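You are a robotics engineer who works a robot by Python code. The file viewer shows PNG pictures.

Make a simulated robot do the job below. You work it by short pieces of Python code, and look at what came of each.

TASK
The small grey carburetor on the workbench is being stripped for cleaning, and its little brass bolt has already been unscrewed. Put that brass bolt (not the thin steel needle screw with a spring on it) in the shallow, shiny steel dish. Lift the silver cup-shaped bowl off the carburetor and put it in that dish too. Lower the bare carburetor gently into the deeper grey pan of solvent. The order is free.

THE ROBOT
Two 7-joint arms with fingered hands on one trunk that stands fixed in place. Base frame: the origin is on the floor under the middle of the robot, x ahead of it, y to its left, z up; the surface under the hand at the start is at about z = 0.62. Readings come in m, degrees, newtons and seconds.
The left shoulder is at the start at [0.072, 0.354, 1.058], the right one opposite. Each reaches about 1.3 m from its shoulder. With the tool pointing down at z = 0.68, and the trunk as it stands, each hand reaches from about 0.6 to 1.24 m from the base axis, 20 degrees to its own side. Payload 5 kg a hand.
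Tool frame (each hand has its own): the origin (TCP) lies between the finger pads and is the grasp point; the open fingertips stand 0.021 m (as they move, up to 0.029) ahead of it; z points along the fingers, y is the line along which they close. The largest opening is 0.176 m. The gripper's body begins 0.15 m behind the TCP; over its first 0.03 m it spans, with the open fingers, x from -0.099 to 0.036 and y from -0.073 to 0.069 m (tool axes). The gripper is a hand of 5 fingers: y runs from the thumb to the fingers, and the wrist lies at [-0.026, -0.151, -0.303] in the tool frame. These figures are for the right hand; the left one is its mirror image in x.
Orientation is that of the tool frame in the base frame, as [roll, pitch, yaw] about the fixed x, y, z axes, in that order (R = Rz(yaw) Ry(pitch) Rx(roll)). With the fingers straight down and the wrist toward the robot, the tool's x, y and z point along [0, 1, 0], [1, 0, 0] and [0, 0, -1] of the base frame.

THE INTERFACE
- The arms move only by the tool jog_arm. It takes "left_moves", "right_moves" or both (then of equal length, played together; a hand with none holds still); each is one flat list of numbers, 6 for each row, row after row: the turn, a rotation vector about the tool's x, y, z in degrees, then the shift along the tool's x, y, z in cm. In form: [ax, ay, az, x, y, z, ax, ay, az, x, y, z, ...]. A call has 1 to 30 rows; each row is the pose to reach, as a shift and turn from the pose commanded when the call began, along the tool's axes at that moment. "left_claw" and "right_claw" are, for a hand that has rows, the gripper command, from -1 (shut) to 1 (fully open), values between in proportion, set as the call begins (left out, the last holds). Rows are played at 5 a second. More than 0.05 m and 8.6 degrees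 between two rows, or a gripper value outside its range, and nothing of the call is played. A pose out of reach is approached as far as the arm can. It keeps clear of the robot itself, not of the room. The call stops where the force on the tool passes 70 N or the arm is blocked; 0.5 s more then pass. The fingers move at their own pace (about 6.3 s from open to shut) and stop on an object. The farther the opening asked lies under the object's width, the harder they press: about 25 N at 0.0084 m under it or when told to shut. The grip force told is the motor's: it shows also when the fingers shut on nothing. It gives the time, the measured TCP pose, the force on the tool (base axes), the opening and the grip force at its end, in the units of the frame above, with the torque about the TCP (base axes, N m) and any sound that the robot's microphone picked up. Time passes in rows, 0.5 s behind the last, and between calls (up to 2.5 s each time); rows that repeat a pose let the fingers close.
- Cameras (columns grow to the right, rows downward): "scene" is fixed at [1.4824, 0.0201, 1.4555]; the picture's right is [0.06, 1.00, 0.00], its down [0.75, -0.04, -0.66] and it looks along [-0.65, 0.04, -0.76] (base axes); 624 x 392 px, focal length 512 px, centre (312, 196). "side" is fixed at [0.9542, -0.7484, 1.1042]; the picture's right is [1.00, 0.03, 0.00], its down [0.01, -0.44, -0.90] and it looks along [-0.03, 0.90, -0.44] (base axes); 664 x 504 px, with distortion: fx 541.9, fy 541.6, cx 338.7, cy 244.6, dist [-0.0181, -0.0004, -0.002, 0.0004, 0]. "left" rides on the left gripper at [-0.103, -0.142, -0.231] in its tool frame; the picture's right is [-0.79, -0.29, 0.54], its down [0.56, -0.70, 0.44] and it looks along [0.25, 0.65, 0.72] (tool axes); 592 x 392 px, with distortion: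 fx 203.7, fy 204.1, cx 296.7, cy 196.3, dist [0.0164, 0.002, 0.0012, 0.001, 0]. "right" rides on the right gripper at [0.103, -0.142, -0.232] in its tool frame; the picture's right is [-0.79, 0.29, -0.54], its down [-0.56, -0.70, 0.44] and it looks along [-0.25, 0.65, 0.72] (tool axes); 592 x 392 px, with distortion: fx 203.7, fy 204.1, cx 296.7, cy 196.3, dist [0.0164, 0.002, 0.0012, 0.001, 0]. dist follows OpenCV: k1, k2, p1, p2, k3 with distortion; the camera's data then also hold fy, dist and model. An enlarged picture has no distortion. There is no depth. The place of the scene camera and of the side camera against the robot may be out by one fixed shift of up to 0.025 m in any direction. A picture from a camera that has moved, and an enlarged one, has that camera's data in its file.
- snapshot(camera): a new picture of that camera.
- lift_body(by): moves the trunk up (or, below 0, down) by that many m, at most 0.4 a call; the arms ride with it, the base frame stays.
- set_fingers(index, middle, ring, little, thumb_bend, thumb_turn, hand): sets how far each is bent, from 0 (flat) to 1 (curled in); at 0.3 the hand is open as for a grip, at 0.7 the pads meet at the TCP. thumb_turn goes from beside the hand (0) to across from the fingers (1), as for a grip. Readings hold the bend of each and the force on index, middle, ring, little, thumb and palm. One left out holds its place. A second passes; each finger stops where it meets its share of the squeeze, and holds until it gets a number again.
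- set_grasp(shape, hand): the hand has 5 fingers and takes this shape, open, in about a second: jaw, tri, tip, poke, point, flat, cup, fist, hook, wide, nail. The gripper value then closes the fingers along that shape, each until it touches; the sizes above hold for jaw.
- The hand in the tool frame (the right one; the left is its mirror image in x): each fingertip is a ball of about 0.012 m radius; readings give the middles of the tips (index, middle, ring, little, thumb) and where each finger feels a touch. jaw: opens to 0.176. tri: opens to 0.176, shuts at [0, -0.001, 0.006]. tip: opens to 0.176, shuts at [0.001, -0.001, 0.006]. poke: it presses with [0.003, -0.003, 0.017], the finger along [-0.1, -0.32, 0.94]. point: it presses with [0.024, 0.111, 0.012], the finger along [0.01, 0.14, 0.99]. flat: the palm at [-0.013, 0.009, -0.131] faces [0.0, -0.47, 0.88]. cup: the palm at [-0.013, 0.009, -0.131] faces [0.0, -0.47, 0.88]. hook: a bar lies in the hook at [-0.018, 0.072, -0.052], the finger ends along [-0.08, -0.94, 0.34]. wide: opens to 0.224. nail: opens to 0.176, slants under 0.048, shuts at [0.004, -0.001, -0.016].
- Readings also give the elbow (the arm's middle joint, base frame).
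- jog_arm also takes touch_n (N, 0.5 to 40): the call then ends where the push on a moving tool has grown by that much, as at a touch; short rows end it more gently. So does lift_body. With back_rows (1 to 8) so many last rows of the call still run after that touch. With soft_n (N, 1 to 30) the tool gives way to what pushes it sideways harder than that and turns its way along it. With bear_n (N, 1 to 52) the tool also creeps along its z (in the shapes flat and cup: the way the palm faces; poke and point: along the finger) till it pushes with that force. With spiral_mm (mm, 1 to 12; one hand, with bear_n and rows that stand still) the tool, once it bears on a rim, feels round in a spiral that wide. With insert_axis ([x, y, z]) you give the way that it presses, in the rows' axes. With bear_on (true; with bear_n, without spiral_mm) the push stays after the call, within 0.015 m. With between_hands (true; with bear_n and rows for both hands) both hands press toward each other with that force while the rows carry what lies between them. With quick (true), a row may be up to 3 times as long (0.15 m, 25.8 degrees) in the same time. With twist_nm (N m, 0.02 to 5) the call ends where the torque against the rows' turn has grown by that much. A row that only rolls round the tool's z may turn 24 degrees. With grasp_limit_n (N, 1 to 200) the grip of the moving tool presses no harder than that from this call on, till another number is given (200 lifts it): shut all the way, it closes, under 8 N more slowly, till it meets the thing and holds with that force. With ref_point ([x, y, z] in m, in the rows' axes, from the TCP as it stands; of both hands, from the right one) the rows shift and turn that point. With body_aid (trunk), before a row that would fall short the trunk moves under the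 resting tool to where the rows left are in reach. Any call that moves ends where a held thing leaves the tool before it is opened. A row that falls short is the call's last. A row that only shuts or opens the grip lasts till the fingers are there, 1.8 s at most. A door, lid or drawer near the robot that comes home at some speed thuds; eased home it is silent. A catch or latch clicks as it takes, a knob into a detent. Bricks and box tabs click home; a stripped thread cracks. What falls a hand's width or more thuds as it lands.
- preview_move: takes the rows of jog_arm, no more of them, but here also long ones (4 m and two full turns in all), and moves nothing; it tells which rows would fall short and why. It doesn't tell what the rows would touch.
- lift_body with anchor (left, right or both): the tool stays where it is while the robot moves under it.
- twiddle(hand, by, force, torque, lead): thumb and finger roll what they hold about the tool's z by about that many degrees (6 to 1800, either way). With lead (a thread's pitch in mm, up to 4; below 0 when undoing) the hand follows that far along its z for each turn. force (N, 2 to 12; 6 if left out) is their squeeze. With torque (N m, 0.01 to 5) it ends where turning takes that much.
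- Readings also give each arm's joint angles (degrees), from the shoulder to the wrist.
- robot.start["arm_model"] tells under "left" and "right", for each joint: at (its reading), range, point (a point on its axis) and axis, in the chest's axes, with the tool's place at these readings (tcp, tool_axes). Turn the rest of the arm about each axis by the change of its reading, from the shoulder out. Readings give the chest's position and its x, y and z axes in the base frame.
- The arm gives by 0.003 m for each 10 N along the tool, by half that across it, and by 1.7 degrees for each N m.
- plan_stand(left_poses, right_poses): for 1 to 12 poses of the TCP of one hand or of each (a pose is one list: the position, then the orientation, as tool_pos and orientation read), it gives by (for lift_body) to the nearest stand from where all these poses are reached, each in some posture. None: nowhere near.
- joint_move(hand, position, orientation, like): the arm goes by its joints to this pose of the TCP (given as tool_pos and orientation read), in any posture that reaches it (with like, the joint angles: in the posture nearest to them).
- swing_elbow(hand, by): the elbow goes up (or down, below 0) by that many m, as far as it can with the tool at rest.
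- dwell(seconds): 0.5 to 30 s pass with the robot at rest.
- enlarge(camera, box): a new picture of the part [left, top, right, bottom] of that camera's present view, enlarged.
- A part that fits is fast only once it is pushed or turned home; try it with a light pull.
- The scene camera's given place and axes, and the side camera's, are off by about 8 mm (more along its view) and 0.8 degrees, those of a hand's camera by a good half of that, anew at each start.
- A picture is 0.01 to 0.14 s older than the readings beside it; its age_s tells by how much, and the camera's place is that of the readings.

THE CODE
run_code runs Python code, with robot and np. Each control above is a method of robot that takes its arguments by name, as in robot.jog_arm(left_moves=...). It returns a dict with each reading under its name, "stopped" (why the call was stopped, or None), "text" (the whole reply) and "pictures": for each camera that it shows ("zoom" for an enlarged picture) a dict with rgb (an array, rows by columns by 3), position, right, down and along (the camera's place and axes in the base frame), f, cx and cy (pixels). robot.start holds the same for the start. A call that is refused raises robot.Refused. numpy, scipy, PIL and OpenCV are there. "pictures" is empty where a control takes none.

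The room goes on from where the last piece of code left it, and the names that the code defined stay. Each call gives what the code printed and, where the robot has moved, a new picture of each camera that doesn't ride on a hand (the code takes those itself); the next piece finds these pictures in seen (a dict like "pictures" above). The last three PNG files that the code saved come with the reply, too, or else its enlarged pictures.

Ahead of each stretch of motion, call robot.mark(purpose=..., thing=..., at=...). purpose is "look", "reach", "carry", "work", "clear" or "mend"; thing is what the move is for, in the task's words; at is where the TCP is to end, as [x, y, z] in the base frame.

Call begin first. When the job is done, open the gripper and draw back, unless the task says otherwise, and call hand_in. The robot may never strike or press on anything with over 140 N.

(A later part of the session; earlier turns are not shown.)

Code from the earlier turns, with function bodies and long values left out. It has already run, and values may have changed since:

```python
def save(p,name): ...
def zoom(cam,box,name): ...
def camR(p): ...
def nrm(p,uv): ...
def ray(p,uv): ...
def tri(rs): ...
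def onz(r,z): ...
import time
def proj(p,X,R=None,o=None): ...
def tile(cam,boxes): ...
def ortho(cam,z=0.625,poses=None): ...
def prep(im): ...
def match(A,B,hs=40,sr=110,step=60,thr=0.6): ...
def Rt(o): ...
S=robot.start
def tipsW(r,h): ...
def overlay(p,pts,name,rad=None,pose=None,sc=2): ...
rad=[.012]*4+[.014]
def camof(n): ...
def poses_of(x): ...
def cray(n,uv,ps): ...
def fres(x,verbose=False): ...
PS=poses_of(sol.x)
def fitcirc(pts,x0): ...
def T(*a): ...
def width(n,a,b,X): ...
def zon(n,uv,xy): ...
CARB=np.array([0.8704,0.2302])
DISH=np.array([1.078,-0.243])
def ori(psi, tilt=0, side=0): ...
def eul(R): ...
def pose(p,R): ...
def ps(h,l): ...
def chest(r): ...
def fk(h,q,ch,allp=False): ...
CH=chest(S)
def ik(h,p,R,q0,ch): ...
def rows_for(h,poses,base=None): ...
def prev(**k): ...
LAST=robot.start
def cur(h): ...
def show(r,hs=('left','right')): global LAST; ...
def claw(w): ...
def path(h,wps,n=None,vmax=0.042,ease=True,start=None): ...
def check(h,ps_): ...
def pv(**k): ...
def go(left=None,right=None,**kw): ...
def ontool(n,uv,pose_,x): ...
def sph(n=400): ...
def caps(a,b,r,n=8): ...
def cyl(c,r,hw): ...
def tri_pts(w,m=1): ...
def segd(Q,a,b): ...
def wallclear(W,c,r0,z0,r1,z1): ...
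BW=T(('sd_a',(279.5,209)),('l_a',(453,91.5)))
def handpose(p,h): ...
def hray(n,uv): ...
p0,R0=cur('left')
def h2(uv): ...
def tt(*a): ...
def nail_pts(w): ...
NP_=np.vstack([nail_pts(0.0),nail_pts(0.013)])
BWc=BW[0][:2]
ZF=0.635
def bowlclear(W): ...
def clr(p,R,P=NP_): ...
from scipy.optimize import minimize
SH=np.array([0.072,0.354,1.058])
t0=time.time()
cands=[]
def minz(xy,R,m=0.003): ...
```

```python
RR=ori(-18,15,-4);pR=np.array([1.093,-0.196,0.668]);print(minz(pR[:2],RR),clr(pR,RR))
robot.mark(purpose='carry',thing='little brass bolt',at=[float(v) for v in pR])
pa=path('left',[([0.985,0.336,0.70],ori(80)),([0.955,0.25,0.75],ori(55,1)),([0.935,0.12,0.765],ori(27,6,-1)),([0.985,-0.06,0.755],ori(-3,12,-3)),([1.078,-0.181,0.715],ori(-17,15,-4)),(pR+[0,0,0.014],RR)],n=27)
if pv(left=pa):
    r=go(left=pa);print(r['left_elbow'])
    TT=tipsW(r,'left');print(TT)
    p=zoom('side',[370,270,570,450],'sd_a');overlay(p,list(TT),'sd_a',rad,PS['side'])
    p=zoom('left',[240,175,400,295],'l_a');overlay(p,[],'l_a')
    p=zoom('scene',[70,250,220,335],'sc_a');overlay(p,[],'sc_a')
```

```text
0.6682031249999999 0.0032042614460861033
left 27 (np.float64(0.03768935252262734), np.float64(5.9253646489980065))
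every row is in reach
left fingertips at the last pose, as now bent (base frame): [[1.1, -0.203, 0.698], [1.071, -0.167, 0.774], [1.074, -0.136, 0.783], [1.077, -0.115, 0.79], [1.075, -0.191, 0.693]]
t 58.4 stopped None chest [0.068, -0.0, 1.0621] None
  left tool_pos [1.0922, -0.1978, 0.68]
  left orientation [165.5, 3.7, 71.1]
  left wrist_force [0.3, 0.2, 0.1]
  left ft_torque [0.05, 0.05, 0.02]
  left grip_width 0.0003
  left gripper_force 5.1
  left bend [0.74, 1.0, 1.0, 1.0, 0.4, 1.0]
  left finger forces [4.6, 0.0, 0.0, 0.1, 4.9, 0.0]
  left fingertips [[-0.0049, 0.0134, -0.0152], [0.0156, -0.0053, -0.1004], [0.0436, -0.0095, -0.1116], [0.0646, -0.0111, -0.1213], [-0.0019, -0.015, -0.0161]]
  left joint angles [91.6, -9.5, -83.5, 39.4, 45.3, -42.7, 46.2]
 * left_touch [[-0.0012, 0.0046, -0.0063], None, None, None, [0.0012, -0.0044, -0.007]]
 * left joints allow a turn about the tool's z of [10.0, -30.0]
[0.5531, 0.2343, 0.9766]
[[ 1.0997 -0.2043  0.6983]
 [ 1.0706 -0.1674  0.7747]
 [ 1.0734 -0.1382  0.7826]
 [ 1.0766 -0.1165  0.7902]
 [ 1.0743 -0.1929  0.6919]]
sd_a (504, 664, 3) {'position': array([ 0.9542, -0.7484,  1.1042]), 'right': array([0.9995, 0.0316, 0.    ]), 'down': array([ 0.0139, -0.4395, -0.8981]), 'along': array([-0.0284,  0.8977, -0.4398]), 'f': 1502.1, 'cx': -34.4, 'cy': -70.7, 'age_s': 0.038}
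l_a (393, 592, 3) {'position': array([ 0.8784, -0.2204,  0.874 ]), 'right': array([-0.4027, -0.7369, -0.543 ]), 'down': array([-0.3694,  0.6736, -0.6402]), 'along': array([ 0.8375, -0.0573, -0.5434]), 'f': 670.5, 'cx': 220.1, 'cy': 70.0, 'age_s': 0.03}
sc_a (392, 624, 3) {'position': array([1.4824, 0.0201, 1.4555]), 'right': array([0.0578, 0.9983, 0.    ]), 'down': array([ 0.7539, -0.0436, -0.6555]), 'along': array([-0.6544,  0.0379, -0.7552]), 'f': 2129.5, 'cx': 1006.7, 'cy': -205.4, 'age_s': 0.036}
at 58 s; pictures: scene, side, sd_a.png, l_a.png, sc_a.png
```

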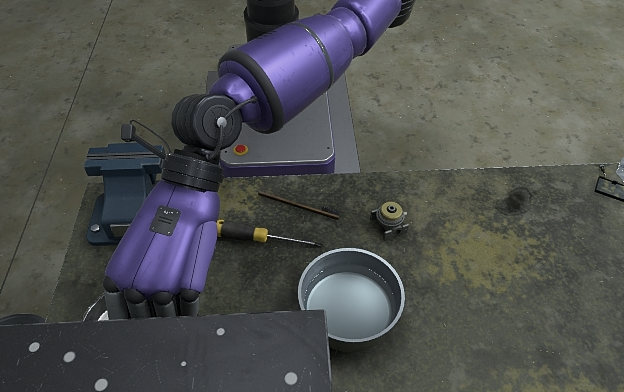

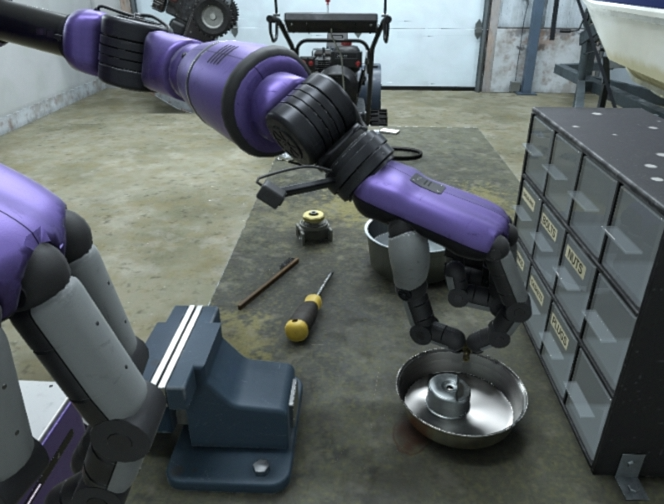

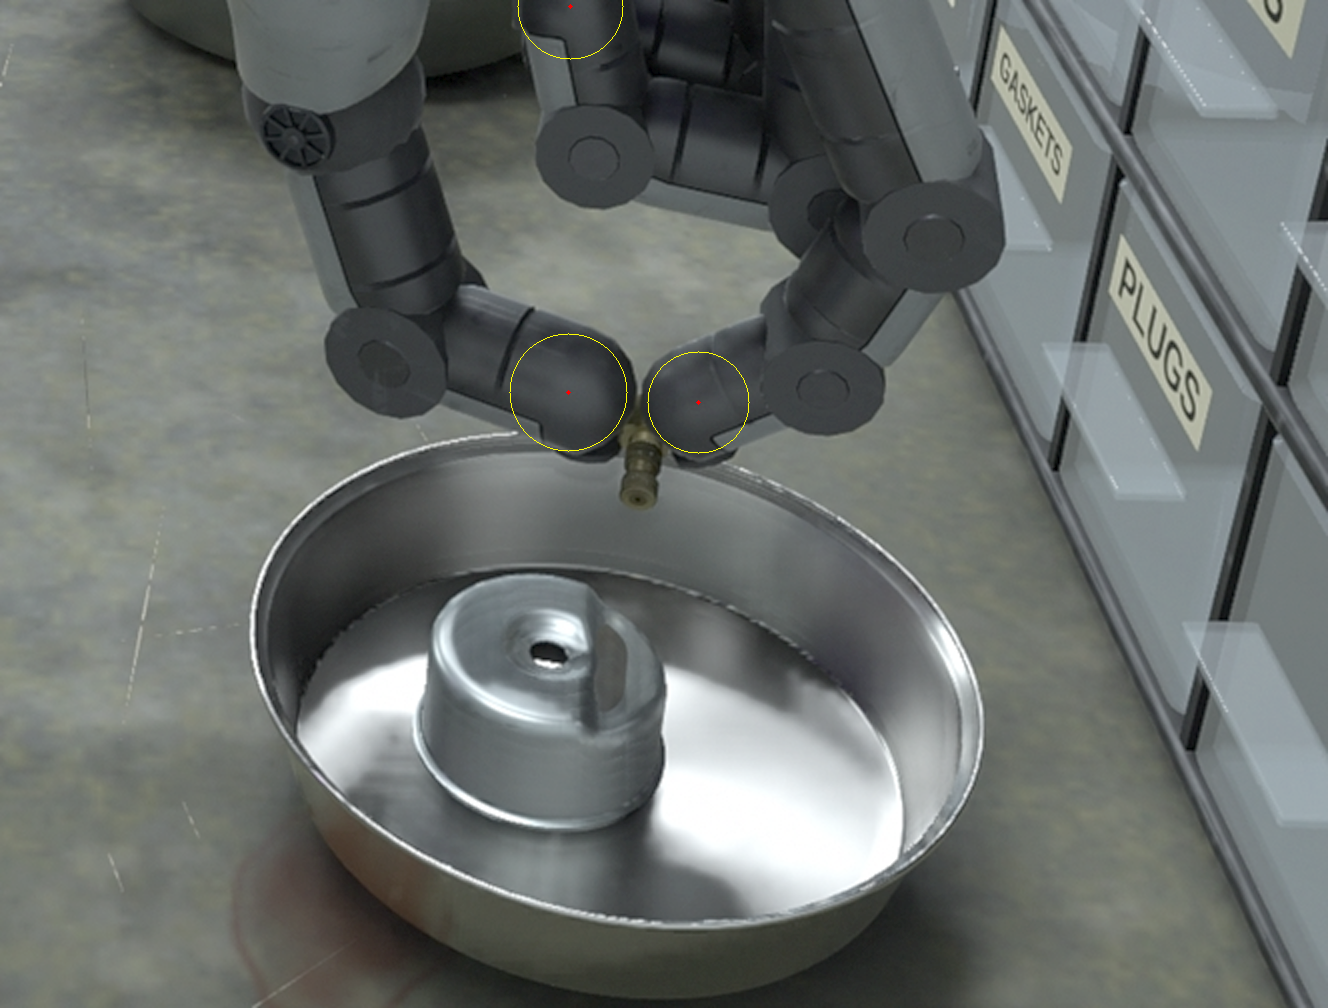

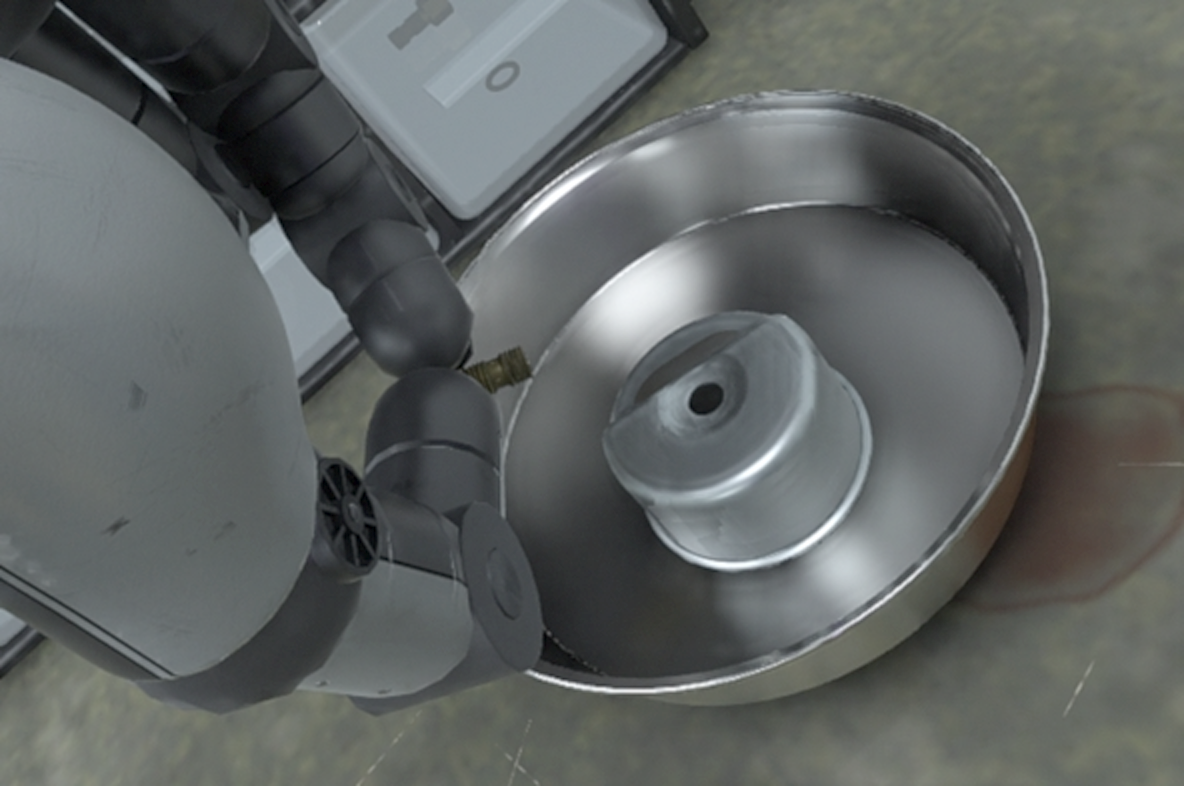

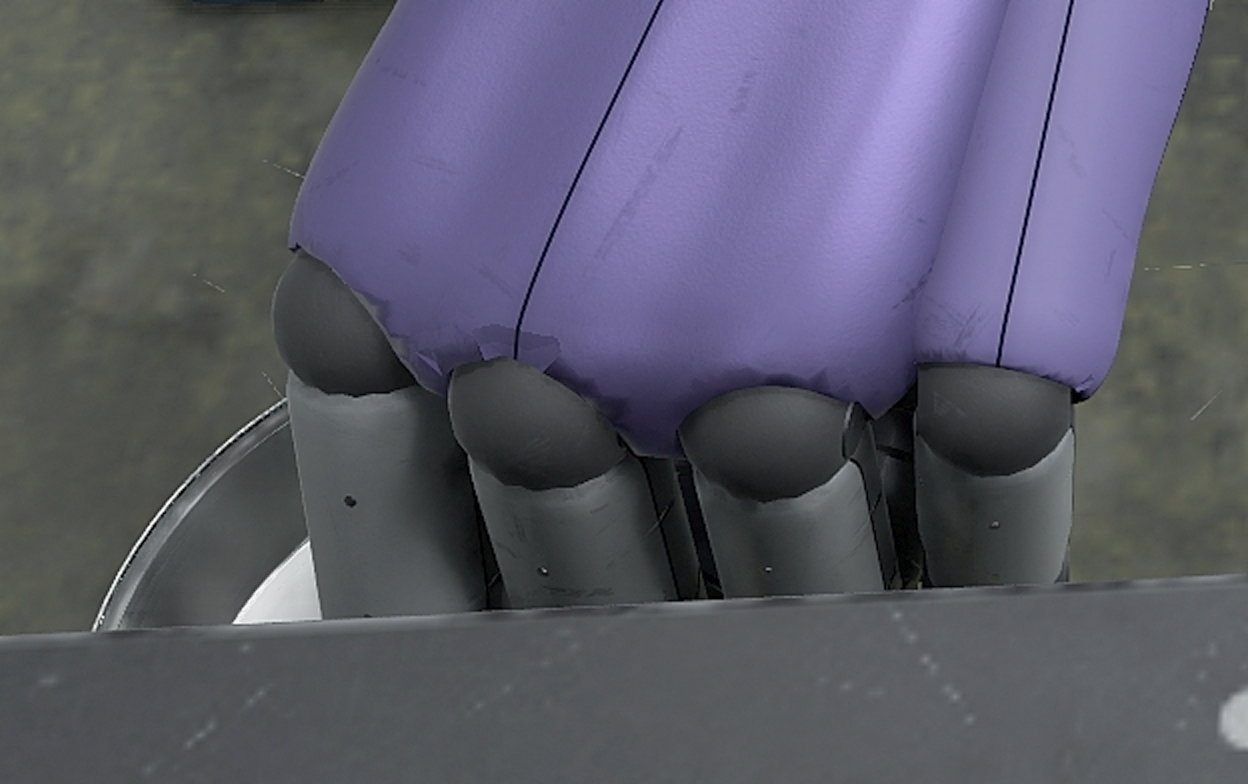

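```python
out=[]
for psi in (-25,-18,-10):
  for tilt in (6,9,12,15):
    for side in (-8,-4):
      R=ori(psi,tilt,side)
      for xy in ([1.093,-.197],[1.102,-.2],[1.11,-.207],[1.117,-.214],[1.12,-.22]):
        z=minz(np.array(xy),R);out.append((z,psi,tilt,side,*xy))
out.sort();n=0
for c in out:
    R=ori(*c[1:4]);p=np.r_[c[4:6],c[0]]
    r=robot.preview_move(left_moves=rows_for('left',[(p,R)],cur('left')))
    if r['text'].startswith('every'):
        print(np.array(c),ik('left',p,R,np.array(LAST['left_joint angles']),CH));n+=1
        if n>10:break
print(ik('left',*cur('left'),np.array(LAST['left_joint angles']),CH))
```

```text
[  0.663 -18.      9.     -4.      1.093  -0.197] (array([ 93.5024, -23.    , -89.4261,   9.2169,  72.9905, -37.5542,  22.0183]), np.float64(3.0271018153190745))
[  0.663 -10.      9.     -8.      1.093  -0.197] (array([ 91.5984, -21.2161, -77.1945,  14.2701,  53.3293, -40.8179,  36.4633]), np.float64(0.0012236667407122019))
[  0.663 -10.      9.     -4.      1.093  -0.197] (array([ 93.4039, -23.    , -90.0176,  12.6136,  61.3938, -41.0325,  38.9761]), np.float64(3.7767993655864602))
[  0.6639 -25.       9.      -8.       1.093   -0.197 ] (array([ 92.1037, -20.7765, -72.8497,   8.7715,  73.3718, -36.8847,   3.8246]), np.float64(6.219254600738633))
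[  0.6639 -18.       9.      -8.       1.093   -0.197 ] (array([ 92.024 , -22.1945, -71.9604,   8.7771,  62.4994, -37.637 ,  17.2732]), np.float64(1.3313718089671123))
[  0.6656 -25.      12.      -8.       1.093   -0.197 ] (array([ 89.5896, -15.8833, -70.7369,  19.5485,  63.7734, -36.6443,  11.7395]), np.float64(0.0009860461709008483))
[  0.6656 -25.      12.      -4.       1.093   -0.197 ] (array([ 90.2192, -16.3   , -74.7466,  20.9295,  59.7923, -37.4677,  17.1004]), np.float64(0.0007431658271605636))
[  0.6656 -25.      12.      -4.       1.102   -0.2   ] (array([ 92.0801, -21.8101, -77.0665,   8.774 ,  70.3304, -34.0461,   7.6677]), np.float64(3.0231032432188267))
[  0.6656 -18.      12.      -8.       1.093   -0.197 ] (array([ 89.9102, -14.1902, -77.7919,  25.7887,  55.3967, -38.3072,  31.4945]), np.float64(0.00033488363057839133))
[  0.6656 -18.      12.      -4.       1.093   -0.197 ] (array([ 90.7112, -16.1225, -79.8788,  24.1625,  52.4934, -39.7705,  33.5298]), np.float64(0.00034100653161127565))
[  0.6656 -10.      12.      -4.       1.093   -0.197 ] (array([ 91.2906, -18.2755, -82.9355,  23.203 ,  46.1832, -43.2428,  46.885 ]), np.float64(0.00022301604420197892))
(array([ 90.9681, -12.3746, -82.5369,  32.4265,  48.1998, -40.3575,  41.2517]), np.float64(9.816305063144618e-05))
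at 58 s; pictures: scene, side
```

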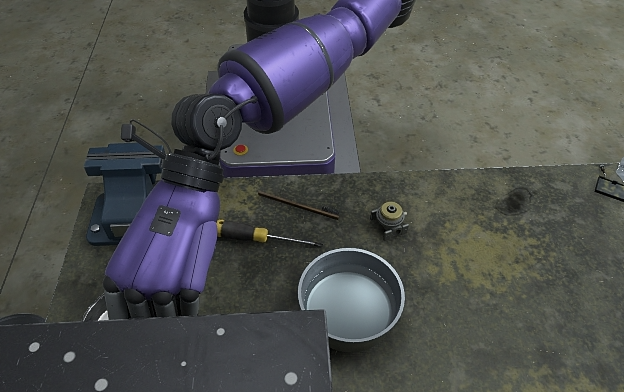

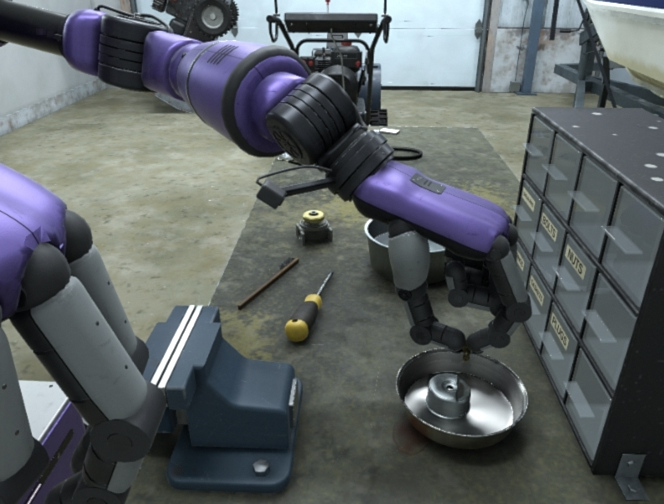

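```python
RR=ori(-18,12.5,-4);pR=np.array([1.093,-0.197,0.6655])
pa=path('left',[(pR,RR)],n=5)
r=go(left=pa,touch_n=2.5)
p1,R1=cur('left');print('clear',clr(p1,R1),np.linalg.norm(p1[:2]-DISH))
if np.linalg.norm(p1-pR)<0.005:
    robot.mark(purpose='clear',thing='little brass bolt',at=[1.06,-0.16,0.72])
    r=robot.jog_arm(left_moves=[0.]*6,left_claw=claw(0.015));show(r,['left']);print(r['text'][-300:])
p=zoom('side',[380,300,560,450],'sd_a');overlay(p,[],'sd_a')
p=zoom('left',[240,175,400,295],'l_a');overlay(p,[],'l_a')
```

```text
t 60.0 stopped None chest [0.068, 0.0002, 1.0621] None
  left tool_pos [1.0925, -0.1957, 0.6649]
  left orientation [166.9, 4.2, 71.3]
  left wrist_force [-0.4, 0.0, -0.2]
  left ft_torque [-0.01, -0.02, 0.02]
  left grip_width 0.0008
  left gripper_force 5.6
  left bend [0.74, 1.0, 1.0, 1.0, 0.4, 1.0]
  left finger forces [4.8, 0.1, 0.0, 0.0, 5.2, 0.0]
  left fingertips [[-0.0049, 0.0134, -0.0152], [0.0156, -0.0053, -0.1004], [0.0436, -0.0095, -0.1116], [0.0646, -0.0111, -0.1213], [-0.0016, -0.0147, -0.0169]]
  left joint angles [91.0, -11.2, -82.5, 35.2, 48.0, -42.1, 42.4]
 * left_touch [[-0.0011, 0.0037, -0.0066], None, None, None, [-0.0017, -0.0042, -0.0059]]
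 * left joints allow a turn about the tool's z of [10.0, -20.0]
clear 0.0017734052198392636 0.049472618689533676
t 62.1 stopped None chest [0.068, 0.0001, 1.0621] None
  left tool_pos [1.0951, -0.1941, 0.6651]
  left orientation [167.0, 4.2, 71.3]
  left wrist_force [0.7, 0.5, 0.4]
  left ft_torque [-0.05, -0.01, -0.03]
  left grip_width 0.0152
  left gripper_force 0.1
  left bend [0.72, 0.93, 0.95, 0.96, 0.39, 1.0]
  left finger forces [0.1, 0.1, 0.0, 0.1, 0.0, 0.1]
  left fingertips [[-0.0033, 0.0203, -0.0138], [0.0147, -0.0076, -0.0825], [0.0428, -0.0127, -0.0967], [0.0633, -0.0141, -0.1079], [-0.0035, -0.0228, -0.0163]]
  left joint angles [91.0, -11.3, -82.4, 34.8, 48.2, -42.0, 42.0]
 * left_mean force [0.04, 0.21, -0.27]
 * right_mean force [-0.03, -0.02, -0.05]
 * left joints allow a turn about the tool's z of [10.0, -20.0]
2.2, 117.1, 69.2, -73.5, 43.2]
right_elbow: [0.2308, -0.8283, 1.0548]
left joints allow a turn about the tool's z of: [10.0, -20.0]
trunk travel left (down, up): [-0.22, 0.581]
chest position: [0.068, 0.0001, 1.0621]
chest axes: [[0.9756, 0.0, -0.2194], [0.0, 1.0, 0.0002], [0.2194, -0.0002, 0.9756]]
sd_a (504, 664, 3) {'position': array([ 0.9542, -0.7484,  1.1042]), 'right': array([0.9995, 0.0316, 0.    ]), 'down': array([ 0.0139, -0.4395, -0.8981]), 'along': array([-0.0284,  0.8977, -0.4398]), 'f': 1800.6, 'cx': -106.9, 'cy': -184.6, 'age_s': 0.038}
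l_a (393, 592, 3) {'position': array([ 0.8861, -0.2185,  0.8651]), 'right': array([-0.4185, -0.7355, -0.5329]), 'down': array([-0.3891,  0.6753, -0.6266]), 'along': array([ 0.8207, -0.0549, -0.5687]), 'f': 670.5, 'cx': 220.1, 'cy': 70.0, 'age_s': 0.03}
at 62 s; pictures: scene, side, sd_a.png, l_a.png
```

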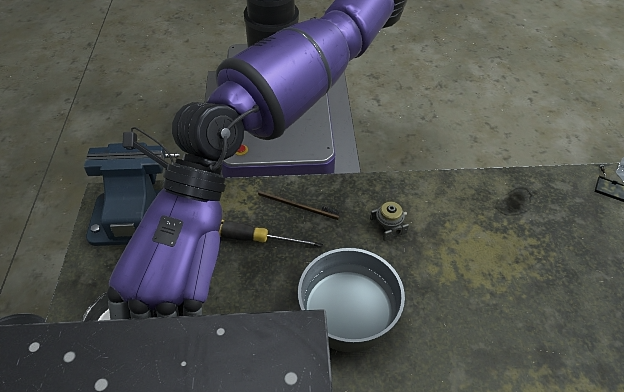

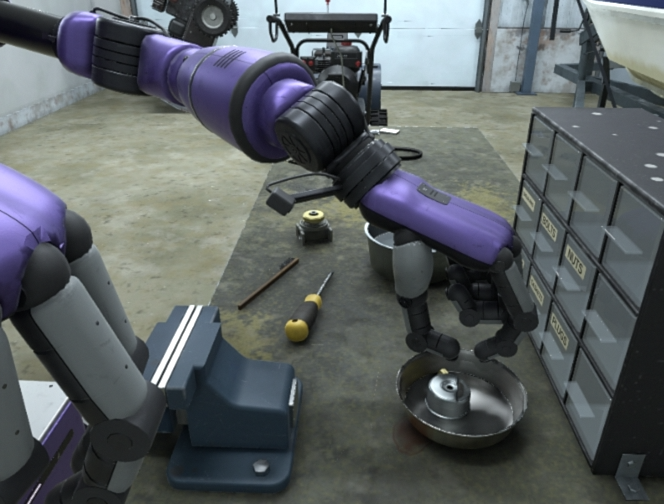

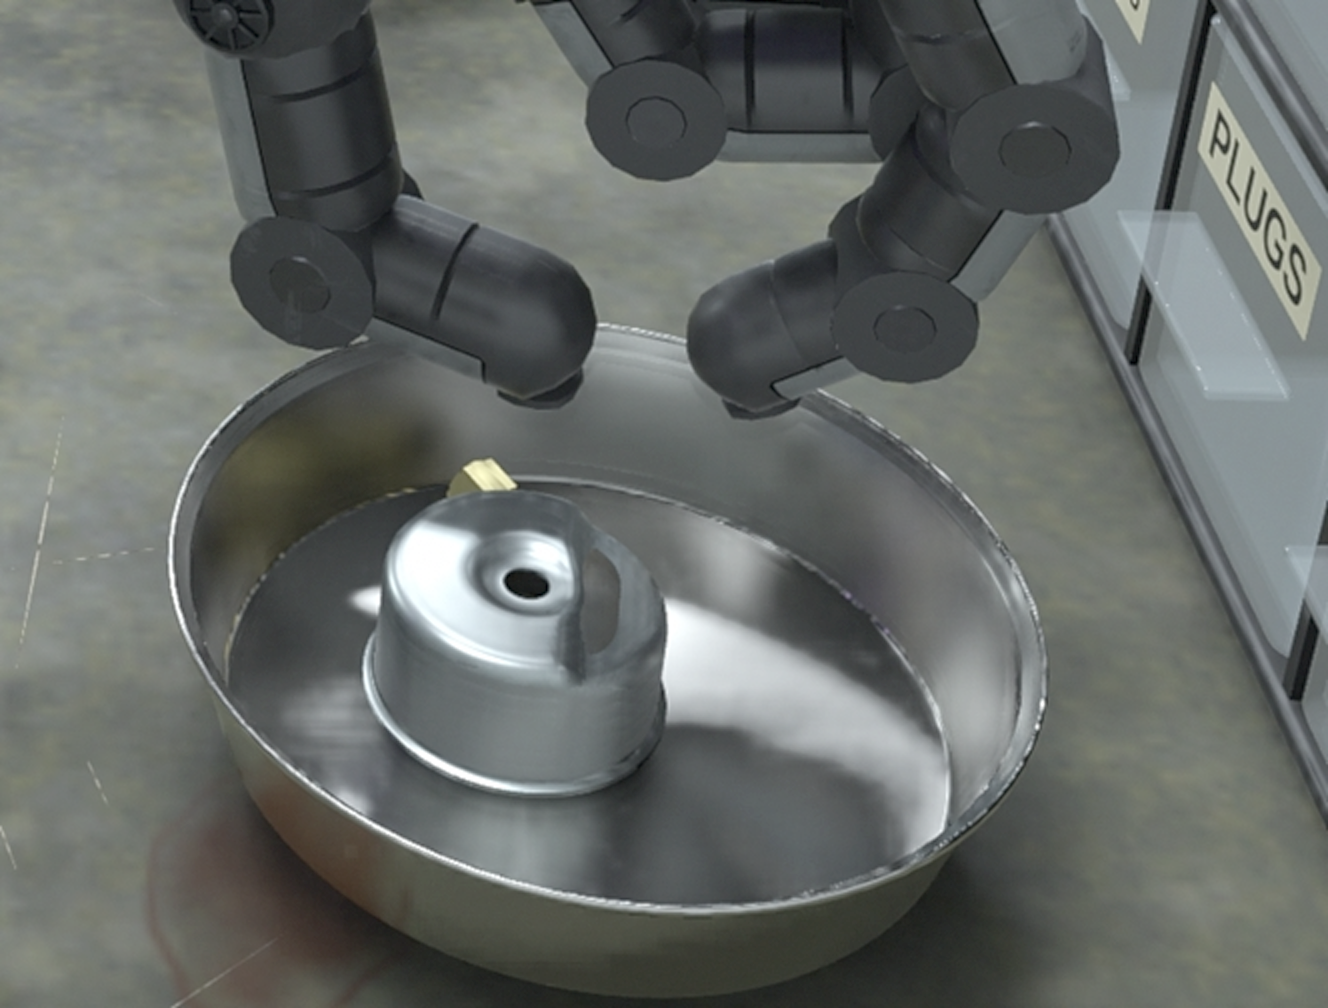

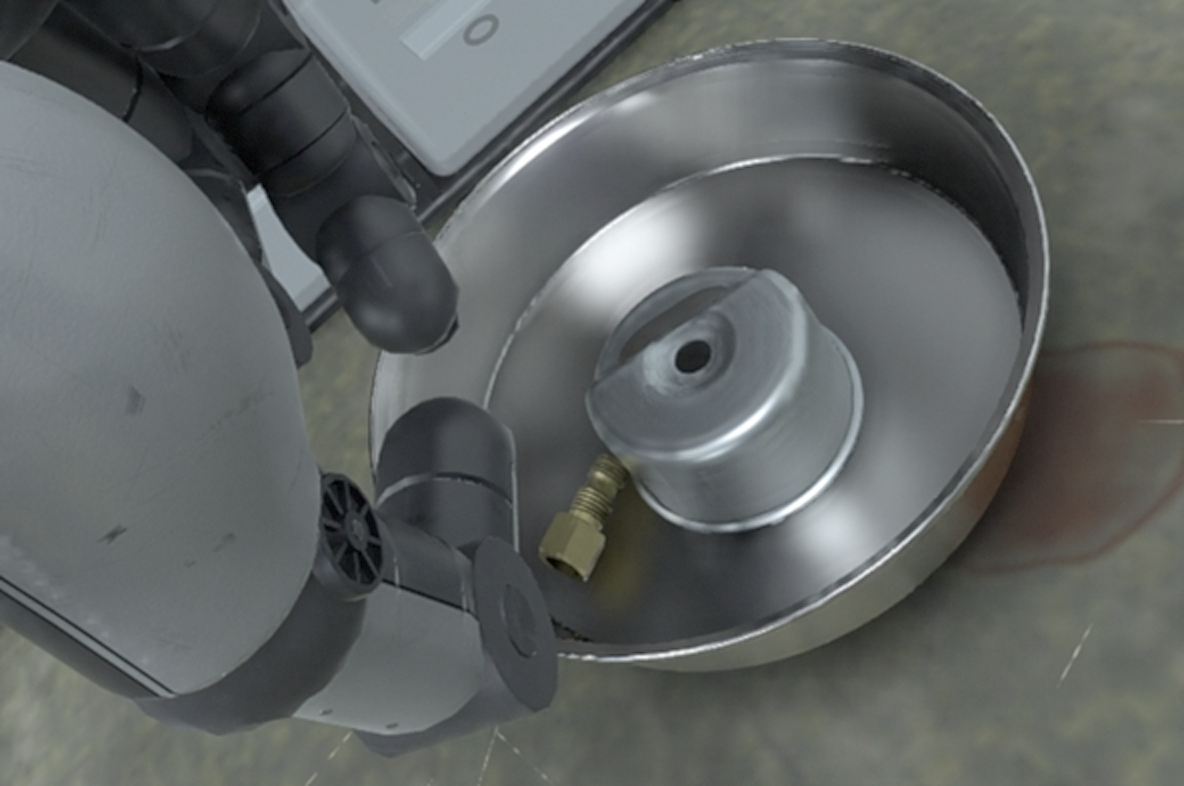

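```python
p1,R1=cur('left')
robot.mark(purpose='clear',thing='little brass bolt',at=[1.01,-0.12,0.75])
pa=path('left',[(p1+[-0.006,0.004,0.03],ori(-19,12,-4)),([1.01,-0.12,0.75],ori(-27,9,-3))],n=7)
RC=ori(-69.7,-1.5)
pC=np.r_[CARB,0.657]-RC@np.array([0,0.001,0.007])
if pv(left=pa):
    r=go(left=pa)
    robot.mark(purpose='reach',thing='bare carburetor',at=[float(v) for v in pC])
    r=robot.set_grasp(shape='tri',hand='left');LAST=r
    pa=path('left',[([0.90,0.15,0.75],ori(-60,1)),(pC+[0,0,0.05],RC)],n=19)
    if pv(left=pa):
        r=go(left=pa,left_claw=claw(0.07))
        TT=tipsW(r,'left');print(TT,pC)
        for cam,box,n in [('side',[255,150,375,250],'sd_a'),('scene',[335,150,465,250],'sc_a')]:
            p=zoom(cam,box,n);overlay(p,TT,n,rad,PS[cam])
        p=zoom('left',[240,185,390,295],'l_a');overlay(p,list(TT)+[np.r_[CARB,.678]],'l_a',rad+[.004],handpose(p,'left'))
```

```text
left 7 (np.float64(0.03147154559863313), np.float64(1.8668104334281275))
every row is in reach
left fingertips at the last pose, as now bent (base frame): [[1.023, -0.133, 0.768], [1.0, -0.096, 0.831], [1.007, -0.067, 0.843], [1.014, -0.047, 0.852], [0.987, -0.113, 0.763]]
t 64.1 stopped None chest [0.0672, 0.0006, 1.0623] None
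  left tool_pos [1.0092, -0.1223, 0.7524]
  left orientation [171.0, 2.8, 62.3]
  left wrist_force [0.3, -0.1, 0.1]
  left ft_torque [0.04, 0.01, 0.0]
  left grip_width 0.0154
  left gripper_force 0.1
  left bend [0.72, 0.93, 0.95, 0.96, 0.39, 1.0]
  left finger forces [0.1, 0.0, 0.1, 0.0, 0.1, 0.0]
  left fingertips [[-0.0069, 0.0214, -0.0139], [0.0177, -0.0071, -0.0835], [0.0428, -0.0127, -0.0967], [0.0625, -0.0146, -0.1078], [-0.0035, -0.0228, -0.0163]]
  left joint angles [97.0, 7.0, -84.2, 66.3, 57.3, -52.9, 40.5]
 * left joints allow a turn about the tool's z of [50.0, -70.0]
left 19 (np.float64(0.026223631241296102), np.float64(2.92359491205916))
every row is in reach
left fingertips at the last pose, as now bent (base frame): [[0.889, 0.134, 0.704], [0.919, 0.147, 0.704], [0.907, 0.255, 0.81], [0.926, 0.264, 0.821], [0.836, 0.325, 0.711]]
t 69.5 stopped None chest [0.0674, 0.0006, 1.0618] None
  left tool_pos [0.8697, 0.2302, 0.7118]
  left orientation [-179.0, 0.4, 20.1]
  left wrist_force [0.2, -0.1, -0.3]
  left ft_torque [0.05, 0.0, -0.02]
  left grip_width 0.069
  left gripper_force 0.0
  left bend [0.54, 0.54, 0.95, 0.96, 0.55, 1.0]
  left finger forces [0.0, 0.0, 0.0, 0.0, 0.1, 0.0]
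  left fingertips [[-0.016, 0.0472, 0.0073], [0.0166, 0.0464, 0.0071], [0.0442, -0.0116, -0.0958], [0.0625, -0.0146, -0.1078], [0.0003, -0.0492, 0.0063]]
  left joint angles [90.8, 41.0, -76.1, 84.3, 98.6, -64.0, -31.3]
 * left joints allow a turn about the tool's z of [80.0, -210.0]
[[0.8708 0.1805 0.7038]
 [0.9011 0.1924 0.7038]
 [0.9084 0.2549 0.8075]
 [0.9247 0.2639 0.8194]
 [0.853  0.2766 0.7064]] [0.8701 0.231  0.664 ]
sd_a (504, 664, 3) {'position': array([ 0.9542, -0.7484,  1.1042]), 'right': array([0.9995, 0.0316, 0.    ]), 'down': array([ 0.0139, -0.4395, -0.8981]), 'along': array([-0.0284,  0.8977, -0.4398]), 'f': 2729.6, 'cx': 451.5, 'cy': 476.8, 'age_s': 0.047}
sc_a (392, 624, 3) {'position': array([1.4824, 0.0201, 1.4555]), 'right': array([0.0578, 0.9983, 0.    ]), 'down': array([ 0.7539, -0.0436, -0.6555]), 'along': array([-0.6544,  0.0379, -0.7552]), 'f': 2006.7, 'cx': -33.0, 'cy': 180.3, 'age_s': 0.046}
l_a (393, 592, 3) {'position': array([0.7271, 0.3242, 0.947 ]), 'right': array([-0.8494,  0.0073, -0.5277]), 'down': array([ 0.275 ,  0.8595, -0.4308]), 'along': array([ 0.4505, -0.5111, -0.7321]), 'f': 731.6, 'cx': 231.0, 'cy': 40.6, 'age_s': 0.039}
at 70 s; pictures: scene, side, sd_a.png, sc_a.png, l_a.png
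```

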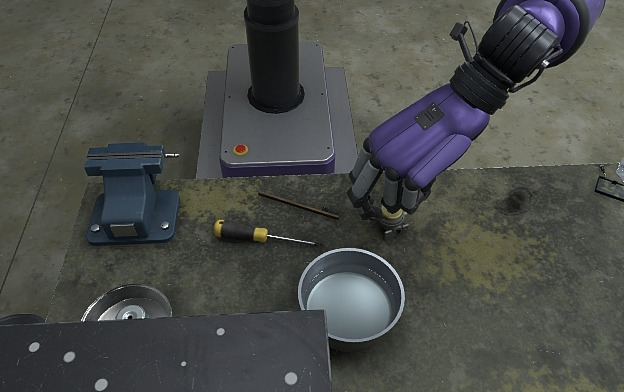

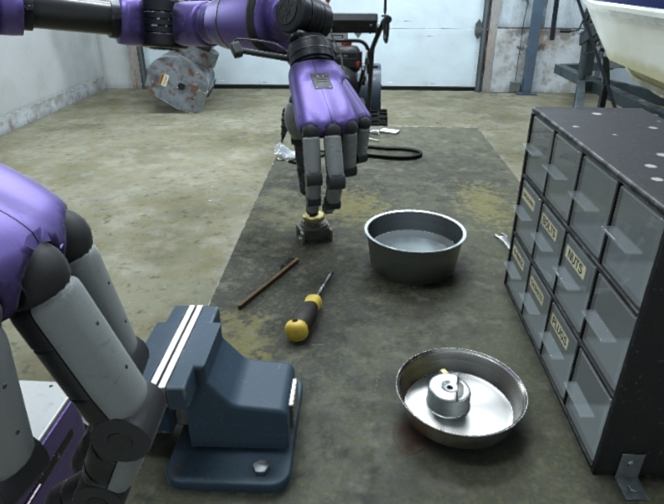

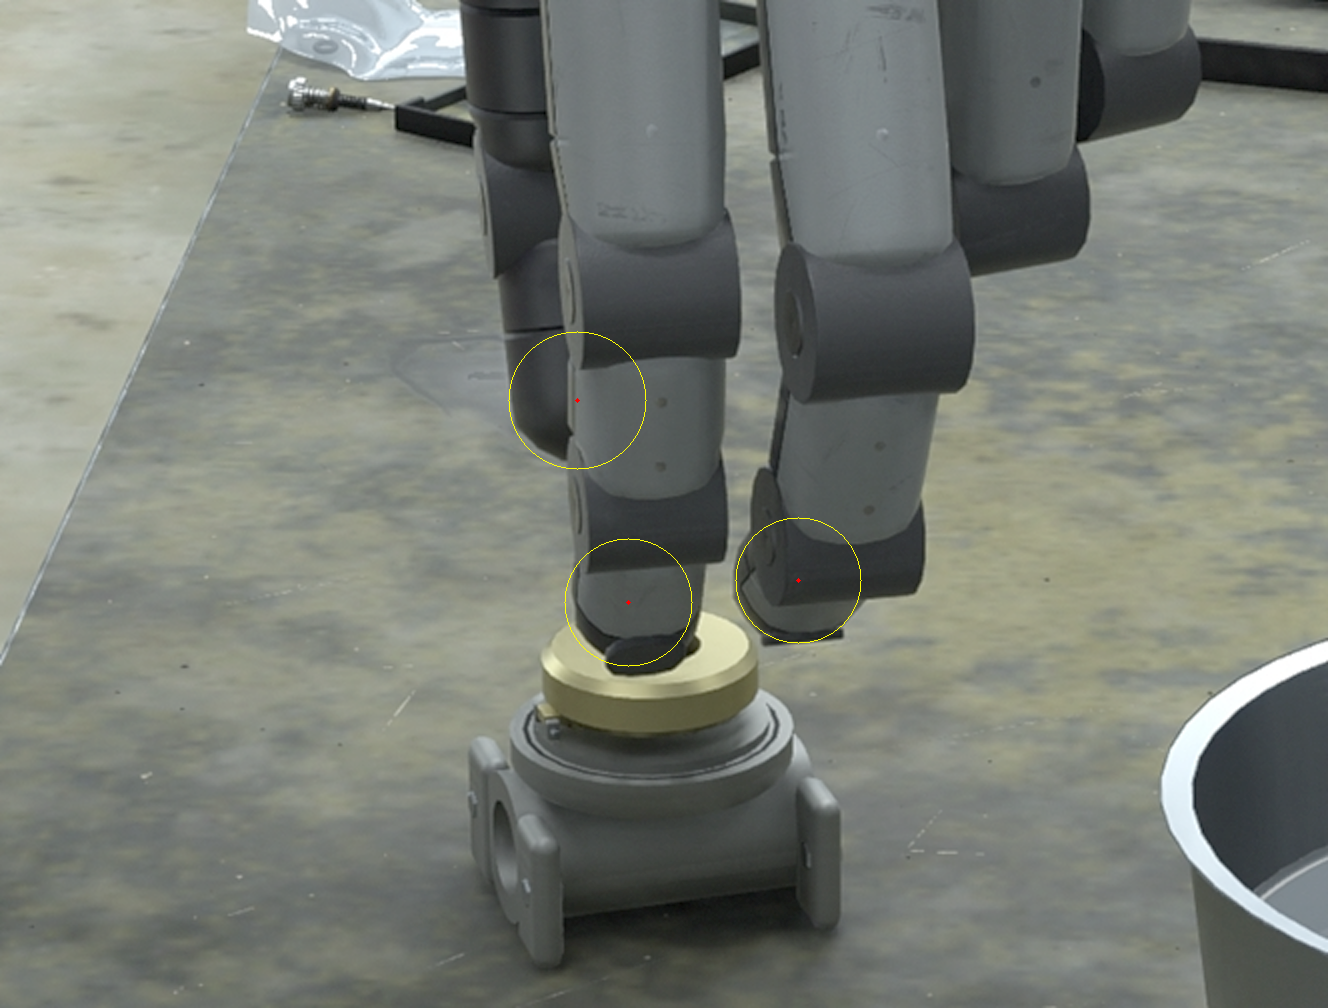

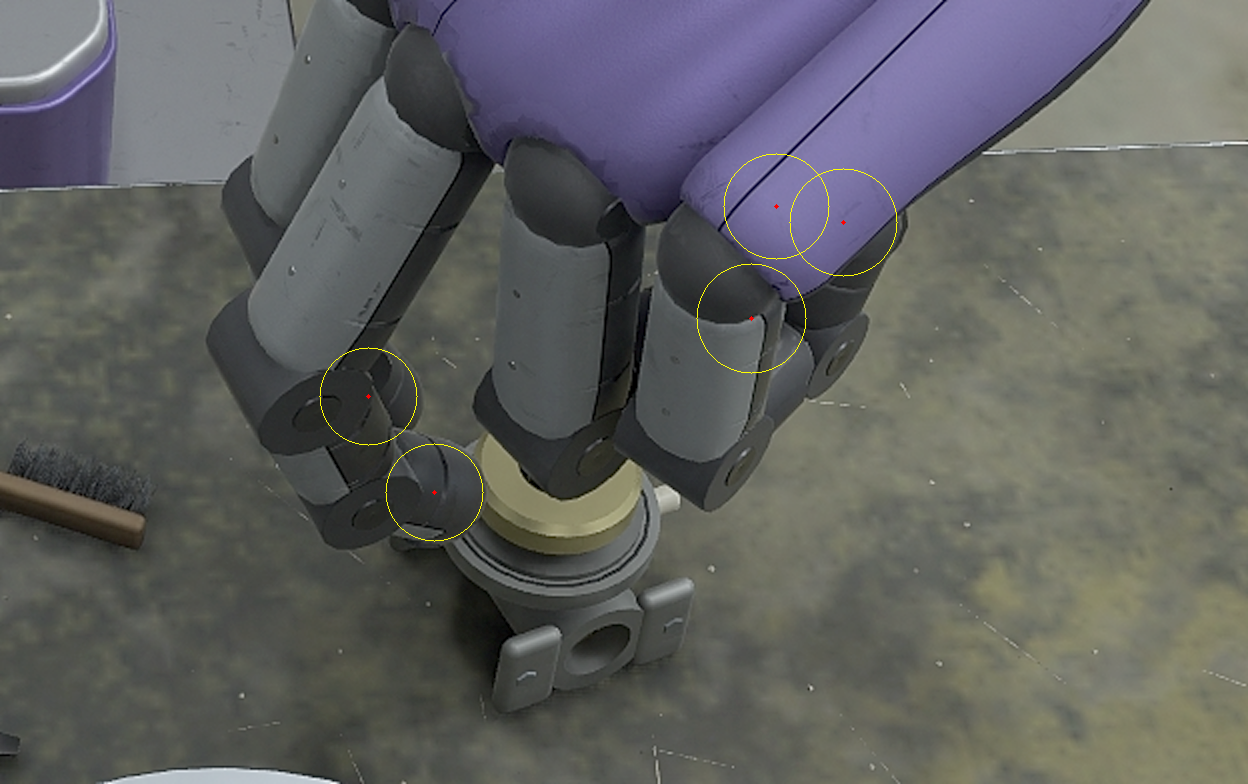

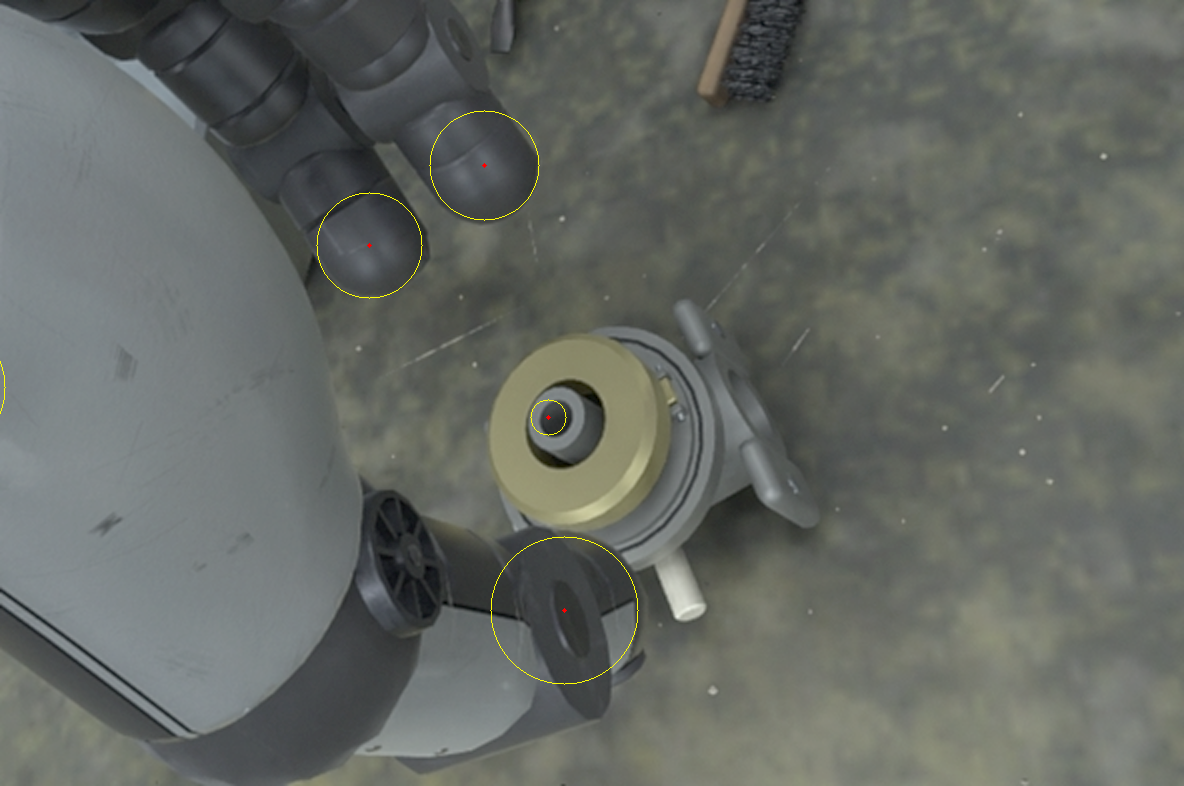

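```python
RC=ori(-69.7,-1.8)
pC=np.r_[CARB,0.657]-RC@np.array([0.0005,0.0005,0.007])
pa=path('left',[(pC+[0,0,0.022],RC),(pC,RC)],n=7)
r=go(left=pa)
TT=tipsW(r,'left');print(TT,pC,(np.r_[CARB,.657]-cur('left')[0])@cur('left')[1])
for cam,box,n in [('side',[270,180,360,250],'sd_a'),('scene',[345,175,445,245],'sc_a')]:
    p=zoom(cam,box,n);overlay(p,[],n)
p=zoom('left',[255,185,365,270],'l_a');overlay(p,[],'l_a')
```

```text
t 71.3 stopped None chest [0.068, 0.0006, 1.0595] None
  left tool_pos [0.8705, 0.2324, 0.6644]
  left orientation [-177.7, -0.3, 20.6]
  left wrist_force [0.5, -0.2, -0.1]
  left ft_torque [0.08, 0.0, -0.02]
  left grip_width 0.069
  left gripper_force 0.0
  left bend [0.54, 0.54, 0.95, 0.96, 0.55, 1.0]
  left finger forces [0.0, 0.0, 0.0, 0.1, 0.0, 0.0]
  left fingertips [[-0.016, 0.0472, 0.0073], [0.0166, 0.0464, 0.0071], [0.0442, -0.0116, -0.0958], [0.0625, -0.0146, -0.1078], [0.0003, -0.0492, 0.0063]]
  left joint angles [88.8, 40.8, -78.0, 84.1, 96.4, -61.1, -31.6]
 * left joints allow a turn about the tool's z of [90.0, -210.0]
[[0.8721 0.1829 0.6551]
 [0.9023 0.1951 0.6555]
 [0.9087 0.255  0.7608]
 [0.9249 0.2638 0.773 ]
 [0.8534 0.2788 0.6601]] [0.8698 0.2303 0.664 ] [-0.0009  0.0023  0.0073]
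sd_a (504, 664, 3) {'position': array([ 0.9542, -0.7484,  1.1042]), 'right': array([0.9995, 0.0316, 0.    ]), 'down': array([ 0.0139, -0.4395, -0.8981]), 'along': array([-0.0284,  0.8977, -0.4398]), 'f': 3901.3, 'cx': 502.4, 'cy': 464.9, 'age_s': 0.028}
sc_a (392, 624, 3) {'position': array([1.4824, 0.0201, 1.4555]), 'right': array([0.0578, 0.9983, 0.    ]), 'down': array([ 0.7539, -0.0436, -0.6555]), 'along': array([-0.6544,  0.0379, -0.7552]), 'f': 2866.7, 'cx': -152.8, 'cy': 117.6, 'age_s': 0.027}
l_a (393, 592, 3) {'position': array([0.7257, 0.3199, 0.9001]), 'right': array([-0.8476,  0.0104, -0.5307]), 'down': array([ 0.2692,  0.8702, -0.4128]), 'along': array([ 0.4574, -0.4926, -0.7403]), 'f': 944.7, 'cx': 234.7, 'cy': 52.4, 'age_s': 0.021}
at 71 s; pictures: scene, side, sd_a.png, sc_a.png, l_a.png
```

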